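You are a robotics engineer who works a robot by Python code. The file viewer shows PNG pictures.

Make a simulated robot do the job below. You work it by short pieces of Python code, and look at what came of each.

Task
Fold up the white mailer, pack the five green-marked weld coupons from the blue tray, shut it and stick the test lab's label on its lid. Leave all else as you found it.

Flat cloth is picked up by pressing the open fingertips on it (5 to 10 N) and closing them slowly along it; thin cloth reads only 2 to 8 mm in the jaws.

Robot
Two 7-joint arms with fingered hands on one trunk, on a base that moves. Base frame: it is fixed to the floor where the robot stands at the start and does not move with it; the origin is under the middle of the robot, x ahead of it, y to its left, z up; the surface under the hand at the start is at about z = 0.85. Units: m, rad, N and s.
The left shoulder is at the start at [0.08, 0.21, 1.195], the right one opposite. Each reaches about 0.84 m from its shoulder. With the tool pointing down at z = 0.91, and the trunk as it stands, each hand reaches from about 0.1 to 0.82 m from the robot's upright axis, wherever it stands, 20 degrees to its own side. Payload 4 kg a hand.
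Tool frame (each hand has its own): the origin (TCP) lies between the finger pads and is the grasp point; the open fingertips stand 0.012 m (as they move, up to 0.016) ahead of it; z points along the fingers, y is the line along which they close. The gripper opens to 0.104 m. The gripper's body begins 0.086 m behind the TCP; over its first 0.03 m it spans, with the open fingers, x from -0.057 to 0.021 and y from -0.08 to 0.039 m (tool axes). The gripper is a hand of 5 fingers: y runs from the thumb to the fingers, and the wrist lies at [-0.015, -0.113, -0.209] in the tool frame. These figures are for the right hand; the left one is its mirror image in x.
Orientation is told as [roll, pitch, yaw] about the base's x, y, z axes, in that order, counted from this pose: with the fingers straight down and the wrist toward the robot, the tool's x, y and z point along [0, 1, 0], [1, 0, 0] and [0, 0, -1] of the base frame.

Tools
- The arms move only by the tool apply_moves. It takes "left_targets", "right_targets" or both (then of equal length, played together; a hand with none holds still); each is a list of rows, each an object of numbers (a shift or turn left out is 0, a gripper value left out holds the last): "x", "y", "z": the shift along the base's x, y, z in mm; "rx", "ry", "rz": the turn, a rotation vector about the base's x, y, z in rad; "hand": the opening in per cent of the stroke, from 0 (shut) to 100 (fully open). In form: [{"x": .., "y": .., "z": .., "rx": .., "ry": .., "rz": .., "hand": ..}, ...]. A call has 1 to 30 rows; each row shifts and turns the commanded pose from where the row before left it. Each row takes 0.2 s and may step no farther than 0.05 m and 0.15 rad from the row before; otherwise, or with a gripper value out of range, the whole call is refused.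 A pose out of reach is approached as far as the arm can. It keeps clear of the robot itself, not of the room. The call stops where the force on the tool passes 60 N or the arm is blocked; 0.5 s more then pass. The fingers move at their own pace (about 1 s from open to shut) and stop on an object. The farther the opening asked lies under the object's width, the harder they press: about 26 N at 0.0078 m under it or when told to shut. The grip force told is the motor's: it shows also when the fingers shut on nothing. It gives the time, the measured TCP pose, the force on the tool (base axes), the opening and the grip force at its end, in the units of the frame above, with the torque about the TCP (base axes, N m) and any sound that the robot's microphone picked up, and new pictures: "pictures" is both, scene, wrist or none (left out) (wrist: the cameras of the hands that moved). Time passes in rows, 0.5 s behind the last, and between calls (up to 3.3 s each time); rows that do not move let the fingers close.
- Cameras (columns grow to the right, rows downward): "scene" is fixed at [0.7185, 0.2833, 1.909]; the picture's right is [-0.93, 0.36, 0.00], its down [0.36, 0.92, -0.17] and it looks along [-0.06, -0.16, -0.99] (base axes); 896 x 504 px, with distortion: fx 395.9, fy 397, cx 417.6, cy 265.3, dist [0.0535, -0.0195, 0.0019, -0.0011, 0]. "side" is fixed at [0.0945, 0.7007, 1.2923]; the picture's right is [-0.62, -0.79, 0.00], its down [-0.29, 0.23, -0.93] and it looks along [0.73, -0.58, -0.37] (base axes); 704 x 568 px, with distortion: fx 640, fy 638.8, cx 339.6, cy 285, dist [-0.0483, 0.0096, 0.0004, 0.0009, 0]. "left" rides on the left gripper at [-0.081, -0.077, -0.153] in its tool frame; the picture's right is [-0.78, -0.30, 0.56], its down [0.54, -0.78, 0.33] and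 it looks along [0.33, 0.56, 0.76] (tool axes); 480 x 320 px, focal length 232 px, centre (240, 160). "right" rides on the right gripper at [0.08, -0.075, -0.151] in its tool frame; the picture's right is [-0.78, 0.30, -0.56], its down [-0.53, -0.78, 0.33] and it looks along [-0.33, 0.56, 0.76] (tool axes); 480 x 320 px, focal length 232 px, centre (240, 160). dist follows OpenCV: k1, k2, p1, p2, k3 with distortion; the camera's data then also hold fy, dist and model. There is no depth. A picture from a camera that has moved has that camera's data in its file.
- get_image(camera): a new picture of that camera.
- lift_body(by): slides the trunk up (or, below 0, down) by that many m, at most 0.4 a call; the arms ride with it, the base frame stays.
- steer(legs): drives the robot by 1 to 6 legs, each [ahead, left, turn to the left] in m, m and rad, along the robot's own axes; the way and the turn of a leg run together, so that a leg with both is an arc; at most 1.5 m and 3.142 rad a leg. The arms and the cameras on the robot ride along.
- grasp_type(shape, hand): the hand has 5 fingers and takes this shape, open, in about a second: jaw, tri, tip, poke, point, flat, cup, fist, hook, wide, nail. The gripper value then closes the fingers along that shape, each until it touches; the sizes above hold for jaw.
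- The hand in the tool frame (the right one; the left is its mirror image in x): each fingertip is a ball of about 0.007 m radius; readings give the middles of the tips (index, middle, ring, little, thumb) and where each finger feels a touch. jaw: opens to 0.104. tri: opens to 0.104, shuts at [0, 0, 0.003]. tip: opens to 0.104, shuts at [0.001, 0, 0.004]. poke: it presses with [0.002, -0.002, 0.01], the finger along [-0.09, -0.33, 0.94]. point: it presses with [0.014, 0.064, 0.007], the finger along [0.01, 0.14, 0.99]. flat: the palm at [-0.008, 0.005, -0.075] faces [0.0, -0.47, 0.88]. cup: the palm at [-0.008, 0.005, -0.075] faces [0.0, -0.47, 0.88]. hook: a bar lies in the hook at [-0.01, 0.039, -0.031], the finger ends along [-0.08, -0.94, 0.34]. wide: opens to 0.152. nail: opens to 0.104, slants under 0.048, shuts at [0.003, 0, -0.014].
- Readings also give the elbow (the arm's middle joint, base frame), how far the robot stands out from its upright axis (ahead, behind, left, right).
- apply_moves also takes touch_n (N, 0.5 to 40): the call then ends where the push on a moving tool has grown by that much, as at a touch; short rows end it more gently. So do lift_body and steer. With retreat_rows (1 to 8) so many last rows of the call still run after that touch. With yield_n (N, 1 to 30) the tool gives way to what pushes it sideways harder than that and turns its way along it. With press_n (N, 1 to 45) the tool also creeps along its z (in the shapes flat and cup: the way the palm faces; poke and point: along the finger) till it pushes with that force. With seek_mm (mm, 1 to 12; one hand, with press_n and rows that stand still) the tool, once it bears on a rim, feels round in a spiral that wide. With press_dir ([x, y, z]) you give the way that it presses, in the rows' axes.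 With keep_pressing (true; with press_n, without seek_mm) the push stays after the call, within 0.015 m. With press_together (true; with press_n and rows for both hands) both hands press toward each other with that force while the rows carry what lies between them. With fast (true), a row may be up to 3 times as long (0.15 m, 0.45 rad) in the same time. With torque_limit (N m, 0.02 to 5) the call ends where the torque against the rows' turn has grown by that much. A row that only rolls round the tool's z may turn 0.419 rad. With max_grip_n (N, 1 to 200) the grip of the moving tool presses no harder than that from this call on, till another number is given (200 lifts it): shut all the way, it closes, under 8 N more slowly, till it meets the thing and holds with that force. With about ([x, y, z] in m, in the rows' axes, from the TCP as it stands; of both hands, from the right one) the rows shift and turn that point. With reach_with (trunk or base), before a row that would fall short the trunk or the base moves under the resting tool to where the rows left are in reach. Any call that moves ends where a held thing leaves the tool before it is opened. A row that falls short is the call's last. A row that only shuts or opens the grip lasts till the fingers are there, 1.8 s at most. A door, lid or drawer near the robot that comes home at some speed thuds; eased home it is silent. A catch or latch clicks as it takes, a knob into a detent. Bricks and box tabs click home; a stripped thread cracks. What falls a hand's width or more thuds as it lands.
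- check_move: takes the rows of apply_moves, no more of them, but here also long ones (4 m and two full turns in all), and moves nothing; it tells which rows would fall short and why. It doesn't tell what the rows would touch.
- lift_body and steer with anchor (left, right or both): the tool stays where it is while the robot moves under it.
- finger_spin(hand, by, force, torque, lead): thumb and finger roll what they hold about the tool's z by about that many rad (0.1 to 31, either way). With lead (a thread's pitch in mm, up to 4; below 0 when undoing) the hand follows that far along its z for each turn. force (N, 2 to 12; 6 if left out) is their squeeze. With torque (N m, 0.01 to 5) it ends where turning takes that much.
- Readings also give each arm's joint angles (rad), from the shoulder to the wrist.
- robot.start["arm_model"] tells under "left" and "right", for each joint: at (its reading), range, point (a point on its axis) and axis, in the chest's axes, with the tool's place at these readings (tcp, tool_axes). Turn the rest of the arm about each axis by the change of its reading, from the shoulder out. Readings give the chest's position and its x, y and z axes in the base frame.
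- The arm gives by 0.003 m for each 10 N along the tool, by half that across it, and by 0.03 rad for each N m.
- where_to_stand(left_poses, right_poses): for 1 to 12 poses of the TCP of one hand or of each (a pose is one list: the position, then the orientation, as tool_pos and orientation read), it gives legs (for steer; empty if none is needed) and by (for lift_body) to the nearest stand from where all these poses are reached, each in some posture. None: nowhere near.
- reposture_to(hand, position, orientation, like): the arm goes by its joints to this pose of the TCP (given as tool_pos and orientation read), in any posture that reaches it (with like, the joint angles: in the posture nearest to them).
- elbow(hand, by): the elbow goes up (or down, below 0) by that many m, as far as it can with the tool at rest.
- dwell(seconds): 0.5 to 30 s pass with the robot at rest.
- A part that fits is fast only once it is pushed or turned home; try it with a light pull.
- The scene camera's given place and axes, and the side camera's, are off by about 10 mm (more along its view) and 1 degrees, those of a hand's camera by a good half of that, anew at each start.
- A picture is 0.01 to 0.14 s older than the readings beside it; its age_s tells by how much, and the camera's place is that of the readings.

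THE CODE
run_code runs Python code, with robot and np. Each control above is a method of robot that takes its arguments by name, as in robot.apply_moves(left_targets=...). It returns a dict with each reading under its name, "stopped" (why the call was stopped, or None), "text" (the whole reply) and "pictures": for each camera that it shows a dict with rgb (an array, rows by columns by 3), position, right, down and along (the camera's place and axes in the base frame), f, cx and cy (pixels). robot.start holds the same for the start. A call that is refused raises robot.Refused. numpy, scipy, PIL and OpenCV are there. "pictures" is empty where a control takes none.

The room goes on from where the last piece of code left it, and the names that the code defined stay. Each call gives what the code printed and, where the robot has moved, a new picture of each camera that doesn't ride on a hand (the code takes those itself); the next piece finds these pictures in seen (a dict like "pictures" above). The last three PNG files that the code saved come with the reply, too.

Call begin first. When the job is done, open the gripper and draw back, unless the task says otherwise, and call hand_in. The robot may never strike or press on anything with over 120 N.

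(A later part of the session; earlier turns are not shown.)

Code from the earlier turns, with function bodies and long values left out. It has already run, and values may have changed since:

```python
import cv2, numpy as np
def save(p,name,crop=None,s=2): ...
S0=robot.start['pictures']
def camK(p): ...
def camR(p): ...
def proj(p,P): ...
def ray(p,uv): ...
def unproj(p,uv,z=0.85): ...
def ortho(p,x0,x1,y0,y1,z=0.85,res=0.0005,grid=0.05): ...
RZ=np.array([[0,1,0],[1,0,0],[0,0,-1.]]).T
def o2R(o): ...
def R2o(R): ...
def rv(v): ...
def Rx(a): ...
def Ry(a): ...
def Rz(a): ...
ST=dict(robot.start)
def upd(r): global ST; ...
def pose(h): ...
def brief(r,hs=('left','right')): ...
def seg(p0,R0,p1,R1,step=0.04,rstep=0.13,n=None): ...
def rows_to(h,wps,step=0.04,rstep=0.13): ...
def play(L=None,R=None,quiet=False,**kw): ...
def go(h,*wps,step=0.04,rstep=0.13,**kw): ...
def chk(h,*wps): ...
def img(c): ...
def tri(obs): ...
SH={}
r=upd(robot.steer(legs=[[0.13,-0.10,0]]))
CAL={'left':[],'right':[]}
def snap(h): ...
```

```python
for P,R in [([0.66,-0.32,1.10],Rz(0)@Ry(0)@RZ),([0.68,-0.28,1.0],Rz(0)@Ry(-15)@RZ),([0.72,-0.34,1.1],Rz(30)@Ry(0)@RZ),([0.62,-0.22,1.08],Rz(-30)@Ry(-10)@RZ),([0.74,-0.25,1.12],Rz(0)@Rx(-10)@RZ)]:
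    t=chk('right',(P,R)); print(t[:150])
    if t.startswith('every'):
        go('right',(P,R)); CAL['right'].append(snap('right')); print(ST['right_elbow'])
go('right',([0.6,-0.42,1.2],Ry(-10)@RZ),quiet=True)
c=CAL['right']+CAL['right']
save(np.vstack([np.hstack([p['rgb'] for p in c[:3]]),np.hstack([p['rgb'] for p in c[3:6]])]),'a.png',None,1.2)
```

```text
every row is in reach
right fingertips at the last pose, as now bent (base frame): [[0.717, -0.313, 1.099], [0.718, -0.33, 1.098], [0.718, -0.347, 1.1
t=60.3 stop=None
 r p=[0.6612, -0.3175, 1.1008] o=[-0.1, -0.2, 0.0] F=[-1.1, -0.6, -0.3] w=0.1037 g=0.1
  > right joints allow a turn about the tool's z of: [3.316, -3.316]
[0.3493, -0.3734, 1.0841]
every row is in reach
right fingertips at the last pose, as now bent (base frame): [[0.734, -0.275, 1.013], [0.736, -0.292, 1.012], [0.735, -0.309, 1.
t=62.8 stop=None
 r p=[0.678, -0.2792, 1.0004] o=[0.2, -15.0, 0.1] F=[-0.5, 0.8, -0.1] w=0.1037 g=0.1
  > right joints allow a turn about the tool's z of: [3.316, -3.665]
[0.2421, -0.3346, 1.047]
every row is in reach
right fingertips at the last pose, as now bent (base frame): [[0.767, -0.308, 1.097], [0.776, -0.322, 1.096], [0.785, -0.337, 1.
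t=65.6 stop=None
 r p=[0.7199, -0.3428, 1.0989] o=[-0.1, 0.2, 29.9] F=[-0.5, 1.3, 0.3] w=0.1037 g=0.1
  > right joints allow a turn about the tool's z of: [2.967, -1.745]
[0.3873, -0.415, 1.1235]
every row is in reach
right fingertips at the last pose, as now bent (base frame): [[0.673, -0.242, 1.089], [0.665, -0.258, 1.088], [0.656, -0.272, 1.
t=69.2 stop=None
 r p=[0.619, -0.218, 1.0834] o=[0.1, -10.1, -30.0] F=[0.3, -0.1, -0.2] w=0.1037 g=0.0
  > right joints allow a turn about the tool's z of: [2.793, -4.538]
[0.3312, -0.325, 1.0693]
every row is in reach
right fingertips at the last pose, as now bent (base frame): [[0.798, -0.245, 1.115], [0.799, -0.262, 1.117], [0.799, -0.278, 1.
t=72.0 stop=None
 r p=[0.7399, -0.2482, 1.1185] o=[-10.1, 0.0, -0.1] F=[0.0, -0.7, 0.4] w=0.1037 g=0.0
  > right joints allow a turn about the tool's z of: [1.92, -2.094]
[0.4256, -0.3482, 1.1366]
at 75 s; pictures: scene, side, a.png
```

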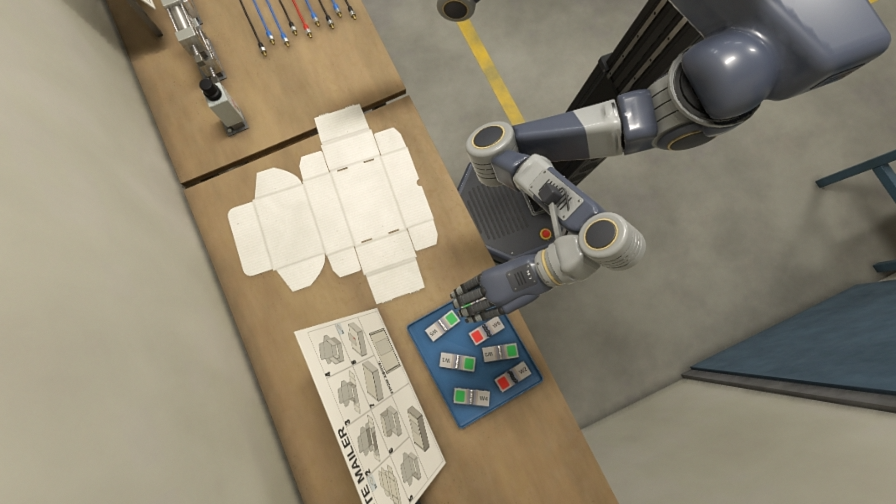

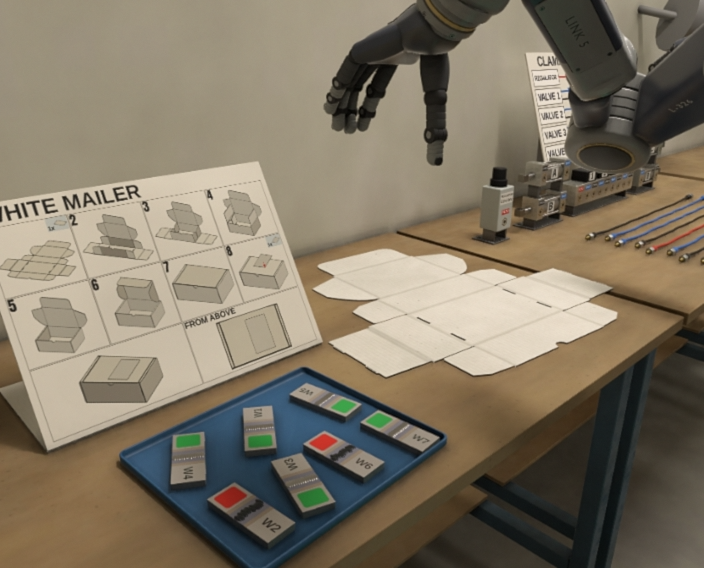

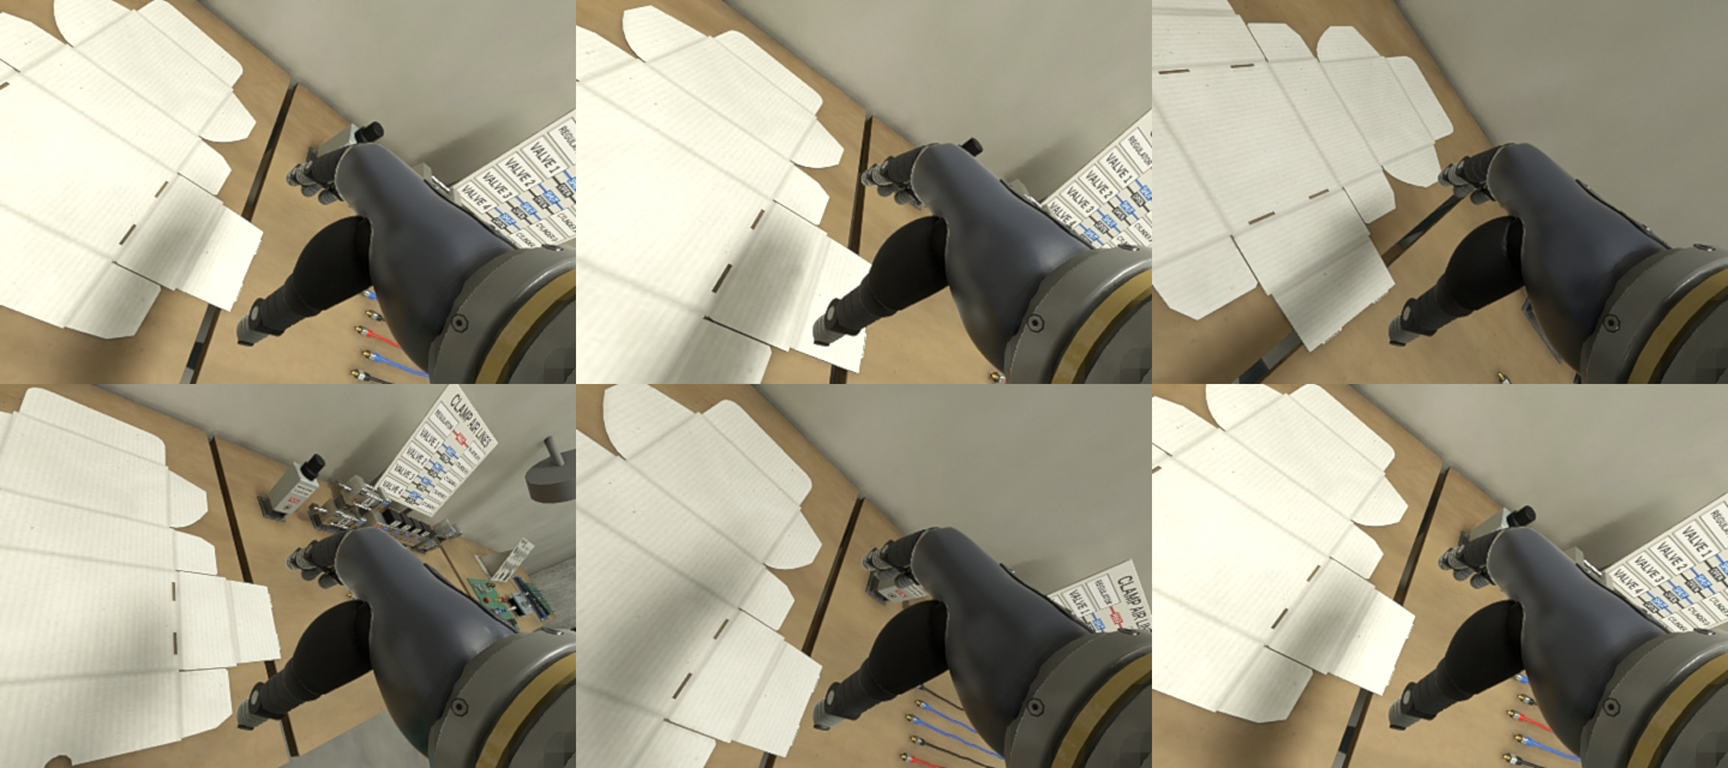

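```python
for h in CAL:
    for p in CAL[h]: print(h,np.round(p['tool'][0],4),np.round(np.degrees(R2o(p['tool'][1])),2))
upd(robot.grasp_type(shape='poke',hand='right'))
def tipw(h,i=0):
    p,R=pose(h); return p+R@np.array(ST[h+'_fingertips'][i])
def settle(t=0.5): return upd(robot.dwell(seconds=t))
go('right',([0.6,-0.3,1.05],Ry(-10)@RZ),([0.53,-0.2,0.88],Ry(-10)@RZ)); settle()
print(pose('right')[0],ST['right_elbow'])
r=play(R=[{'z':-1.5}]*25,touch_n=2); settle(); print(tipw('right'),ST['right_contact_force'],ST['right_fingertips'])
go('right',([0.53,-0.2,0.89],),([0.71,-0.15,0.88],Ry(-10)@RZ)); settle()
r=play(R=[{'z':-1.5}]*25,touch_n=2); settle(); print(tipw('right'),ST['right_contact_force'],ST['right_fingertips'])
print(r['text'])
```

```text
left [0.6602 0.1037 1.0991] [ 0.   -0.11 -0.11]
left [0.6771 0.0604 1.0002] [ -0.29 -14.61   0.23]
left [0.7225 0.1204 1.0809] [  0.29  -0.17 -30.25]
left [ 0.6209 -0.0027  1.0809] [  0.06 -10.08  30.19]
left [0.7388 0.0309 1.1183] [ 9.68 -0.06 -0.23]
right [ 0.6609 -0.3177  1.1007] [-0.06 -0.23  0.  ]
right [ 0.6781 -0.2795  1.0006] [  0.23 -14.95   0.06]
right [ 0.7202 -0.3427  1.0984] [-0.11  0.23 29.74]
right [ 0.6198 -0.2194  1.0832] [  0.11 -10.2  -29.68]
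right [ 0.7401 -0.2481  1.1181] [-10.14  -0.11  -0.23]
t=82.2 stop=None
 r p=[0.5342, -0.1972, 0.8797] o=[0.1, -10.0, 0.1] F=[-0.2, 0.4, 0.9] w=0.0 g=0.1
  > right joints allow a turn about the tool's z of: [2.094, -4.712]
[ 0.5342 -0.197   0.8797] [0.0921, -0.2825, 1.0708]
t=87.1 stop=stopped in row 18 (right hand): the force on the tool changed by as much as was asked; the commanded pose now lies on the row's line, as far along as the tool got
 r p=[0.5316, -0.1954, 0.8572] o=[0.1, -9.9, 0.1] F=[-1.5, 0.9, 2.6] w=0.0 g=0.1
  > right_touch: [[0.0053, -0.0043, 0.0088], -, -, -, -]
  > right joints allow a turn about the tool's z of: [2.094, -4.712]
  > stopped in row 18 (right hand): the force on the tool changed by as much as was asked; the commanded pose now lies on the row's line, as far along as the tool got
[ 0.52517113 -0.19191286  0.85639739] [0.4, 0.1, 3.1] [[0.0035, -0.0064, -0.0001], [-0.0098, -0.0037, -0.047], [-0.0242, -0.0059, -0.0562], [-0.0368, -0.0082, -0.0621], [0.0158, 0.0077, -0.0384]]
t=89.8 stop=None
 r p=[0.7126, -0.1509, 0.8786] o=[-0.3, -10.1, 0.1] F=[0.2, 0.2, -0.6] w=0.0 g=0.0
  > right joints allow a turn about the tool's z of: [1.571, -2.094]
t=94.5 stop=stopped in row 16 (right hand): the force on the tool changed by as much as was asked; the commanded pose now lies on the row's line, as far along as the tool got
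 r p=[0.7113, -0.1527, 0.8609] o=[-0.3, -10.1, 0.1] F=[0.3, 0.3, 1.0] w=0.0 g=0.0
  > right_touch: [[0.0073, -0.0089, 0.0072], -, -, -, -]
  > right joints allow a turn about the tool's z of: [1.571, -2.094]
  > stopped in row 16 (right hand): the force on the tool changed by as much as was asked; the commanded pose now lies on the row's line, as far along as the tool got
[ 0.70440357 -0.14852553  0.85888142] [-1.0, -0.5, 2.0] [[0.0028, -0.0064, 0.0012], [-0.0098, -0.0037, -0.047], [-0.0242, -0.0059, -0.0562], [-0.0368, -0.0082, -0.0621], [0.0162, 0.0074, -0.038]]
t: 94.5
left_tool_pos: [0.5795, 0.2452, 1.1976]
left_orientation: [0.005, -0.174, 0.004]
left_contact_force: [-0.4, -0.3, 1.0]
left_wrist_torque: [0.02, -0.02, 0.02]
left_width: 0.0952
left_grasp_force: 0.1
left_shape: jaw
left_fingertips: [[-0.0051, 0.0579, 0.0031], [0.011, 0.0587, 0.004], [0.027, 0.0602, 0.0004], [0.0424, 0.057, -0.0192], [-0.0003, -0.0599, 0.0011]]
left_joint angles: [-0.272, 1.131, 1.087, 2.084, -0.426, -2.012, -1.133]
left_elbow: [0.4646, 0.0173, 1.2082]
right_tool_pos: [0.7113, -0.1527, 0.8609]
right_orientation: [-0.006, -0.176, 0.001]
right_contact_force: [0.3, 0.3, 1.0]
right_wrist_torque: [0.02, -0.01, 0.01]
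right_width: 0.0
right_grasp_force: 0.0
right_shape: poke
right_fingertips: [[0.0044, -0.0111, -0.0017], [-0.0098, -0.0037, -0.047], [-0.0242, -0.0059, -0.0562], [-0.0368, -0.0082, -0.0621], [0.0162, 0.0074, -0.038]]
right_touch: [[0.0073, -0.0089, 0.0072], -, -, -, -]
right_joint angles: [0.126, 0.407, -0.801, 1.157, -0.314, -0.826, 0.871]
right_elbow: [0.316, -0.3406, 1.0647]
right joints allow a turn about the tool's z of: [1.571, -2.094]
trunk travel left (down, up): [-0.72, 0.12]
robot x, y, heading: [0.1323, -0.1049, 0.001]
stands out: [0.617, 0.27, 0.411, 0.309]
chest position: [0.1349, -0.1025, 1.3453]
chest axes: [[1.0, 0.0013, -0.0026], [-0.0013, 1.0, -0.0003], [0.0026, 0.0003, 1.0]]
stopped in row 16 (right hand): the force on the tool changed by as much as was asked; the commanded pose now lies on the row's line, as far along as the tool got
at 95 s; pictures: scene, side
```

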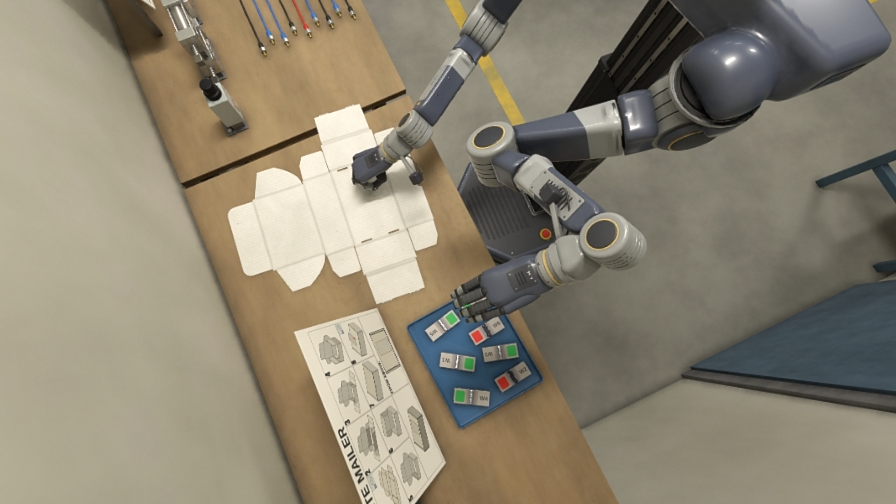

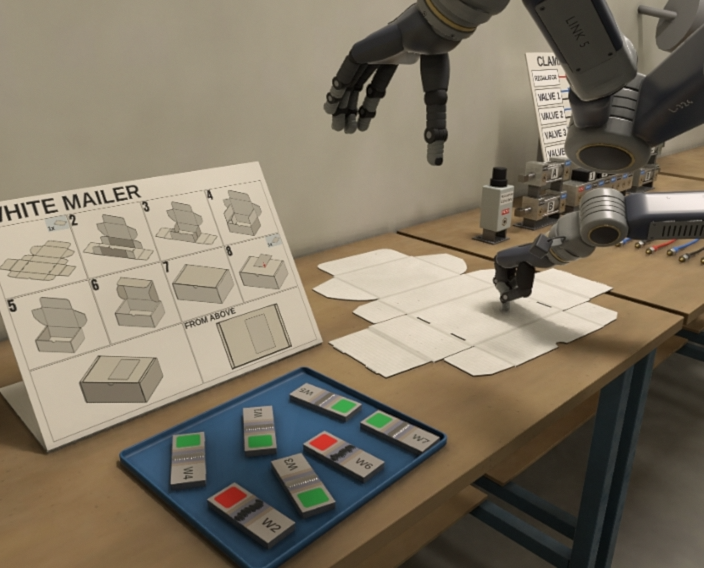

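```python
go('right',([0.70,-0.16,0.95],),([0.6,-0.42,1.15],),quiet=True)
ZT=0.850; ZB=0.852
sc=np.mean([img('scene')['rgb'].astype(float) for _ in range(3)],0).astype(np.uint8)
SC0=dict(S0['scene']); SD0=dict(S0['side'])
feat={'sLb':(0.758,-0.005),'sLf':(0.679,-0.001),'sRb':(0.751,-0.222),'sRf':(0.672,-0.219),'iLb':(0.793,0.169),'iLf':(0.657,0.174),'iRb':(0.774,-0.396),'iRf':(0.638,-0.392),
'dL':(0.989,0.057),'dR':(0.977,-0.296),'notch':(0.567,-0.107),'eLf':(0.578,0.07),'eRf':(0.566,-0.283),'eLb':(0.862,0.062),'eRb':(0.851,-0.293),'tL':(1.088,-0.028),'tR':(1.083,-0.216),'cL':(0.875,-0.005),'cR':(0.868,-0.228)}
def whiteness(im):
    im=im.astype(np.float32); 
    return im[...,2]/(im[...,0]+5)*np.clip(im[...,2]/110,0,1)
def patch(p,c,half,res=0.0005,z=ZB):
    return ortho(p,c[0]-half,c[0]+half-1e-6,c[1]-half,c[1]+half-1e-6,z=z,res=res,grid=0)
def match(p,c,ref,half=0.024,srch=0.026):
    T=whiteness(patch(ref,c,half)); I=patch(p,c,half+srch)
    uv=proj(p,[[c[0]+a,c[1]+b,ZB] for a in(-.02,.02) for b in (-.02,.02)])
    Hh,W=p['rgb'].shape[:2]
    if (uv<0).any() or (uv[:,0]>W).any() or (uv[:,1]>Hh).any(): return None
    I=cv2.GaussianBlur(whiteness(I),(0,0),2)
    M=cv2.matchTemplate(I,T,cv2.TM_CCOEFF_NORMED); _,s,_,loc=cv2.minMaxLoc(M)
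    o=srch/0.0005
    X=np.array([c[0]-(loc[1]-o)*0.0005,c[1]-(loc[0]-o)*0.0005,ZB])
    return s,proj(p,X)[0],X
views=[('left',p) for p in CAL['left']]+[('right',p) for p in CAL['right']]+[('side',SD0)]
OBS=[]
for i,(h,p) in enumerate(views):
    s=''
    for k,c in feat.items():
        m=match(p,c,SC0)
        if m and m[0]>0.85: OBS.append((i,k,m[1])); s+=' %s(%.0f,%.0f)'%(k,*(m[2][:2]-c)*1000)
    print(h,s)
```

```text
left  sLb(15,-5) sLf(14,-4) iLb(18,-2) iLf(14,-1) dL(21,-4) eLf(14,-3) eLb(18,-3) tL(22,-5) cL(18,-0) cR(15,-9)
left  sLb(16,-5) sLf(15,-5) iLb(20,-1) dL(24,-3) eLb(21,-3) tL(26,-5) tR(22,-1) cL(20,0) cR(16,-9)
left  sLb(15,-9) sLf(14,-9) sRb(15,-11) iLb(18,-7) iLf(15,-7) eLb(18,-8) tL(24,-10) tR(21,-14) cL(18,-5) cR(16,-15)
left  sLb(16,0) sLf(14,0) iLb(19,5) iLf(14,7) dL(23,3) eLf(14,2) eLb(19,3) tL(22,0) cL(19,5)
left  sLb(16,-2) sLf(15,-2) iLb(18,1) dL(23,-1) eLb(20,-1) tL(24,-3) cL(19,0)
right  sRb(5,-7) sRf(7,-8) iRb(6,-1) iRf(10,-5) dR(-2,-1) eRf(11,-7) eRb(2,-4) tR(-8,-3) cL(-2,-12) cR(1,-6)
right  sRb(8,-6) sRf(11,-7) dR(-0,1) eRb(5,-2) tL(-8,-9) tR(-7,-1) cL(0,-12) cR(4,-5)
right  sLb(3,-16) sRb(6,-10) sRf(8,-11) iRb(7,-5) dL(-5,-16) eLb(-1,-18) eRb(4,-6) tL(-8,-12) tR(-6,-5) cL(-1,-15) cR(2,-8)
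right  sRb(8,-5) sRf(10,-7) iRb(9,2) dR(0,2) eRf(13,-5) eRb(5,-1) tR(-6,1) cR(3,-4)
right  sRb(7,-6) sRf(9,-7) iRb(8,0) dR(0,0) eRb(4,-2) tR(-5,-1) cR(3,-4)
side  sLb(4,2) sLf(5,1) sRf(5,4) iLb(5,-3) iLf(6,-2) iRb(7,7) iRf(5,12) dR(3,7) notch(7,1) eLf(6,-1) eRf(7,3) eLb(3,2) tL(0,6) tR(2,7) cL(3,6)
at 102 s; pictures: scene, side
```

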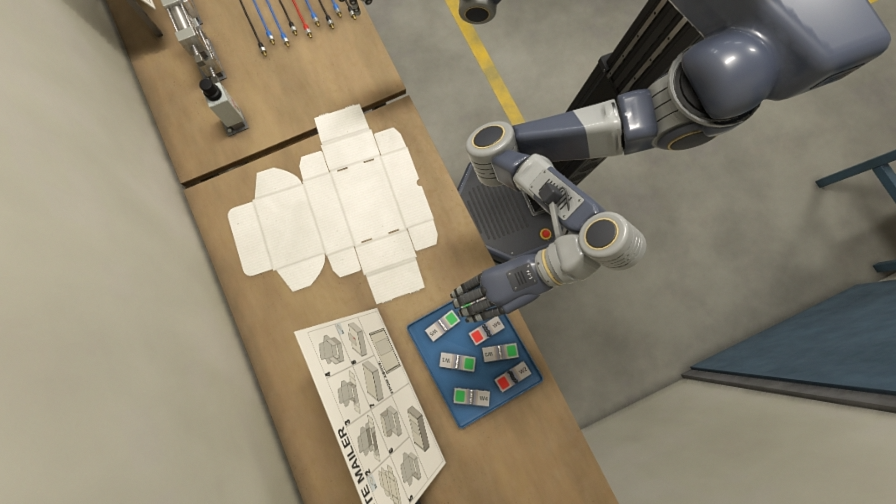

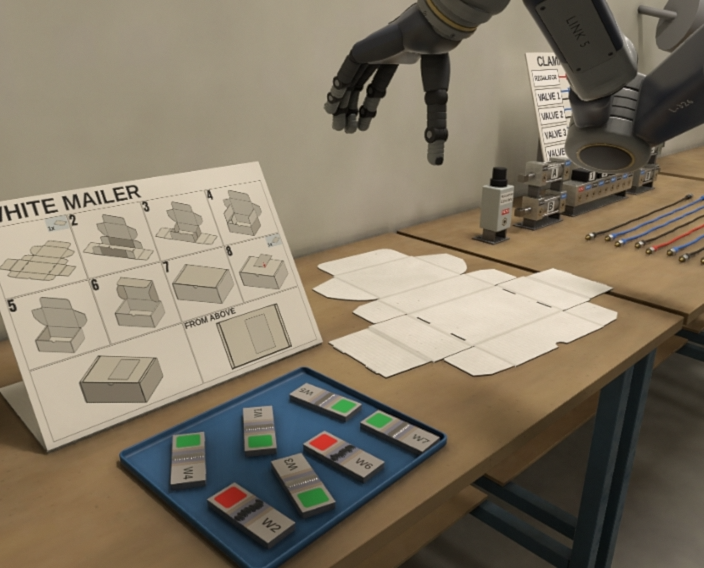

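```python
from scipy.optimize import least_squares
views2=views+[('scene',SC0)]
OBS2=OBS+[(len(views),k,proj(SC0,[c[0],c[1],ZB])[0]) for k,c in feat.items()]
names=list(feat); cams=['left','right','side','scene']
def corr(p,x):
    q=dict(p); C=camR(p); q['position']=p['position']+x[:3]@C
    C2=rv(x[3:6])@C; q['right'],q['down'],q['along']=C2; return q
def unpack(x):
    return {c:x[6*i:6*i+6] for i,c in enumerate(cams)},x[24:24+2*len(names)].reshape(-1,2),x[24+2*len(names):].reshape(-1,6)
def res(x):
    cc,F,V=unpack(x); out=[]
    vs=[corr(corr(p,V[i]) if i<10 else p,cc[h]) for i,(h,p) in enumerate(views2)]
    for i,k,uv in OBS2:
        f=F[names.index(k)]; out+=list((proj(vs[i],[f[0],f[1],ZB])[0]-uv)/0.5)
    for c in cams:
        s=(0.006,0.010) if c in('left','right') else (0.012,0.017)
        out+=list(cc[c][:3]/s[0])+list(cc[c][3:]/s[1])
    out+=list((V[:,:3]/0.0007).ravel())+list((V[:,3:]/0.002).ravel())
    return np.array(out)
x0=np.r_[np.zeros(24),np.array([feat[k] for k in names]).ravel(),np.zeros(60)]
sol=least_squares(res,x0,loss='soft_l1',x_scale=0.01)
CC,F,V=unpack(sol.x)
print('rms',np.sqrt(np.mean(res(sol.x)[:2*len(OBS2)]**2))*0.5)
for c in cams: print(c,np.round(CC[c][:3]*1000,1),np.round(np.degrees(CC[c][3:]),2))
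for k,f in zip(names,F): print(k,np.round(f,4),np.round((f-feat[k])*1000,1))
cov=np.linalg.inv(sol.jac.T@sol.jac); print(np.sqrt(np.diag(cov))[24:30])
def cam(c): return corr(img(c),CC[c])
BC=F[:4].mean(0); print(BC)
ims=[ortho(corr(corr(p,V[i]) if i<10 else p,CC[h]),0.55,1.12,-0.42,0.2,z=ZB,res=0.0005,grid=0) for i,(h,p) in enumerate(views2)]
m=np.zeros_like(ims[0]); W=m.shape[1]
m[:,:W//2]=ims[3][:,:W//2]; m[:,W//2:]=ims[8][:,W//2:]
save(m,'a.png',None,1)
save(ortho(corr(SC0,CC['scene']),0.55,1.12,-0.42,0.2,z=ZB,res=0.0005,grid=0.05),'b.png',None,1)
```

```text
rms 0.3484144331703811
left [ 2.9  4.4 -0.6] [ 0.38 -0.33  0.61]
right [  8.4  -1.  -12.7] [-0.15 -0.   -0.35]
side [ 0.5 -1.1 -9.9] [-0.12 -0.02  0.12]
scene [-10.7   1.5  -6. ] [-0.22 -0.1   0.45]
sLb [ 0.7663 -0.0107] [ 8.3 -5.7]
sLf [ 0.6871 -0.0075] [ 8.1 -6.5]
sRb [ 0.7615 -0.2292] [10.5 -7.2]
sRf [ 0.6812 -0.2273] [ 9.2 -8.3]
iLb [0.8011 0.1638] [ 8.1 -5.2]
iLf [0.6638 0.1687] [ 6.8 -5.3]
iRb [ 0.786  -0.4043] [12.  -8.3]
iRf [ 0.649  -0.4022] [ 11.  -10.2]
dL [0.9988 0.0538] [ 9.8 -3.2]
dR [ 0.9892 -0.3012] [12.2 -5.2]
notch [ 0.5751 -0.1154] [ 8.1 -8.4]
eLf [0.5858 0.0632] [ 7.8 -6.8]
eRf [ 0.5748 -0.2918] [ 8.8 -8.8]
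eLb [0.8712 0.0579] [ 9.2 -4.1]
eRb [ 0.8623 -0.2996] [11.3 -6.6]
tL [ 1.0987 -0.0306] [10.7 -2.6]
tR [ 1.0946 -0.2193] [11.6 -3.3]
cL [ 0.8848 -0.0071] [ 9.8 -2.1]
cR [ 0.8786 -0.2353] [10.6 -7.3]
[0.0012749  0.0012758  0.00137709 0.00135049 0.00133624 0.00136634]
[ 0.72403131 -0.11868621]
at 102 s; pictures: a.png, b.png
```

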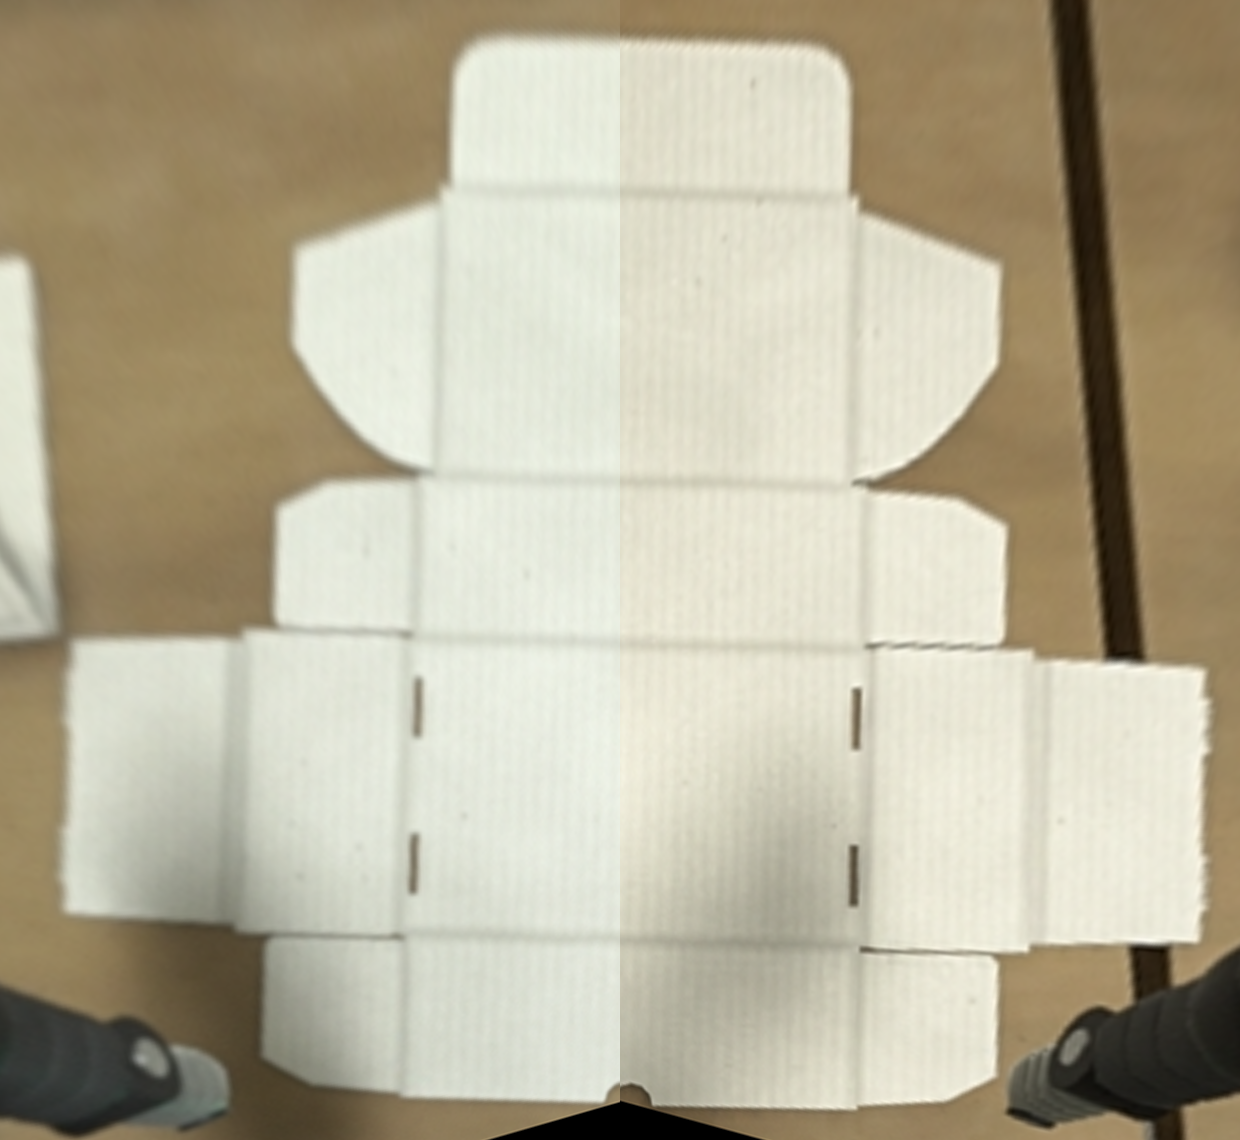

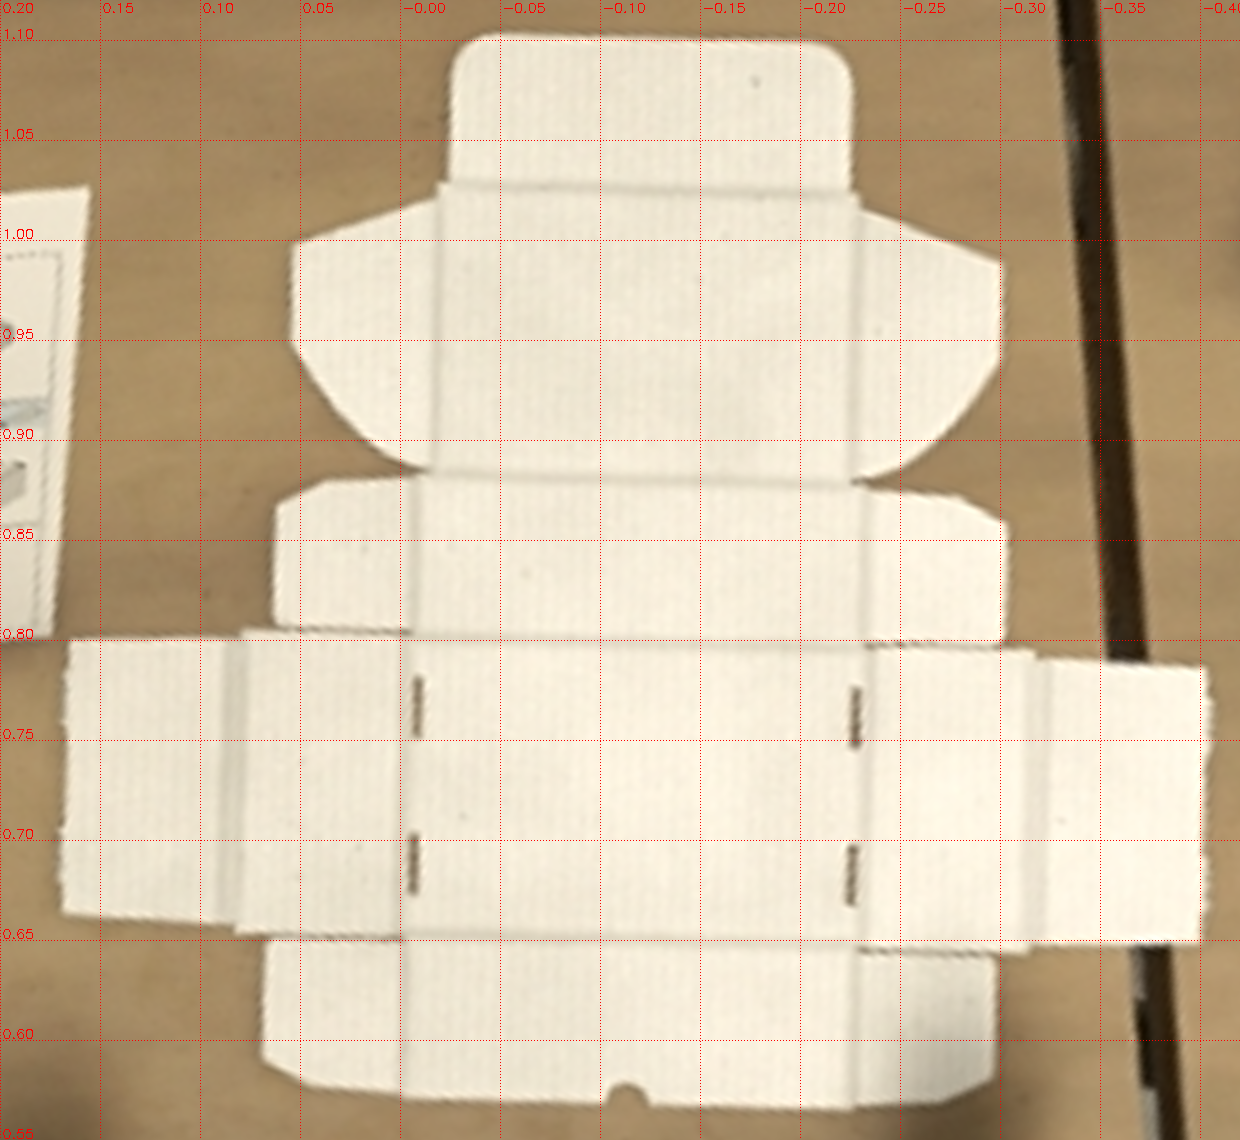

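```python
SDc=corr(SD0,CC['side'])
P=np.array([0.50,0.43,1.13])
d=SDc['position']-(P+[0,0,0.04]); d/=np.linalg.norm(d)
z=np.array([0,0,-1.]); z-=d*(z@d); z/=np.linalg.norm(z)
Rp=np.array([d,np.cross(z,d),z]).T
print(np.degrees(R2o(Rp)))
print(chk('left',(P,Rp)))
def toolview(p,h,x=0,res=0.0003,rng=(-0.13,0.13,-0.16,0.03)):
    P,R=pose(h); ys=np.arange(rng[1],rng[0],-res); zs=np.arange(rng[2],rng[3],res)
    Z,Y=np.meshgrid(zs,ys,indexing='ij')
    W=P+np.c_[np.full(Y.size,x),Y.ravel(),Z.ravel()]@R.T
    uv=proj(p,W).reshape(Y.shape+(2,)).astype(np.float32)
    im=cv2.remap(p['rgb'],uv[...,0],uv[...,1],cv2.INTER_CUBIC)
    im=(255*(im/255.)**0.6).astype(np.uint8)
    for y in np.arange(-0.12,0.125,0.02):
        c=int(round((rng[1]-y)/res)); im[::4,c:c+1]=(255,0,0); cv2.putText(im,'%d'%round(y*1000),(c+2,12),0,0.45,(255,0,0),1)
    for z in np.arange(-0.14,0.025,0.02):
        r=int(round((z-rng[2])/res)); im[r:r+1,::4]=(255,0,0); cv2.putText(im,'%d'%round(z*1000),(2,r-2),0,0.45,(255,0,0),1)
    for t in ST[h+'_fingertips']:
        cv2.circle(im,(int((rng[1]-t[1])/res),int((t[2]-rng[2])/res)),int(0.007/res),(0,255,0),1)
    return im
go('left',(P,Rp)); settle()
ims=[]
for s,o in [('point',None),('poke',None),('flat',None),('jaw',0),('nail',45),('nail',0),('tip',0),('nail',20)]:
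    upd(robot.grasp_type(shape=s,hand='left'))
    if o is not None: play(L=[{'hand':o}]*3,quiet=True)
    settle(); print(s,o,ST['left_fingertips'],ST['left_width'])
    im=toolview(cam('side'),'left'); cv2.putText(im,'%s %s'%(s,o),(300,50),0,1,(0,0,255),2); ims.append(im)
save(np.vstack([np.hstack(ims[:2]),np.hstack(ims[2:4])]),'a.png',None,1)
save(np.vstack([np.hstack(ims[4:6]),np.hstack(ims[6:8])]),'b.png',None,1)
```

```text
[14.35074813  0.         56.25025241]
every row is in reach
left fingertips at the last pose, as now bent (base frame): [[0.536, 0.476, 1.127], [0.523, 0.486, 1.13], [0.511, 0.495, 1.138], [0.5, 0.499, 1.16], [0.466, 0.381, 1.13]]
t=106.1 stop=None
 l p=[0.5003, 0.4316, 1.1312] o=[14.3, -0.1, 56.3] F=[1.0, 0.2, 0.0] w=0.0952 g=0.0
  > left joints allow a turn about the tool's z of: [2.967, -2.967]
point None [[-0.014, 0.0635, 0.0], [0.0102, -0.0064, -0.0572], [0.0252, -0.01, -0.0629], [0.0369, -0.0096, -0.0658], [-0.017, 0.0308, -0.0276]] 0.0
poke None [[-0.0019, 0.0014, 0.0032], [0.009, -0.0043, -0.0473], [0.0255, -0.0077, -0.0546], [0.0383, -0.0095, -0.0626], [-0.0058, -0.0024, -0.0409]] 0.0
flat None [[-0.0112, 0.0933, -0.0195], [0.0107, 0.106, -0.0189], [0.0325, 0.0972, -0.0241], [0.0551, 0.0746, -0.0361], [-0.0405, 0.056, -0.0469]] 0.0
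jaw 0 [[-0.0061, 0.0037, 0.0038], [0.0104, 0.0011, 0.003], [0.0261, 0.0033, 0.0005], [0.0423, 0.0063, -0.0126], [0.0016, 0.0014, -0.0005]] 0.0
nail 45 [[-0.0007, 0.0302, -0.0132], [0.0092, -0.0043, -0.0478], [0.025, -0.0073, -0.0549], [0.0371, -0.0077, -0.0618], [-0.001, -0.0308, -0.0153]] 0.0461
nail 0 [[-0.0044, 0.0033, -0.0139], [0.0079, -0.0041, -0.0547], [0.0245, -0.0075, -0.0616], [0.0363, -0.0081, -0.0676], [-0.0028, -0.0061, -0.0147]] 0.0004
tip 0 [[-0.0019, 0.0022, 0.0027], [0.0081, -0.003, -0.0567], [0.0252, -0.006, -0.0639], [0.0375, -0.0056, -0.0695], [0.0039, -0.0049, 0.0017]] 0.0
nail 20 [[-0.0028, 0.0176, -0.0137], [0.0096, -0.0043, -0.0468], [0.0257, -0.007, -0.055], [0.0362, -0.0078, -0.0612], [-0.0017, -0.0186, -0.0154]] 0.0211
at 140 s; pictures: scene, side, a.png, b.png
```

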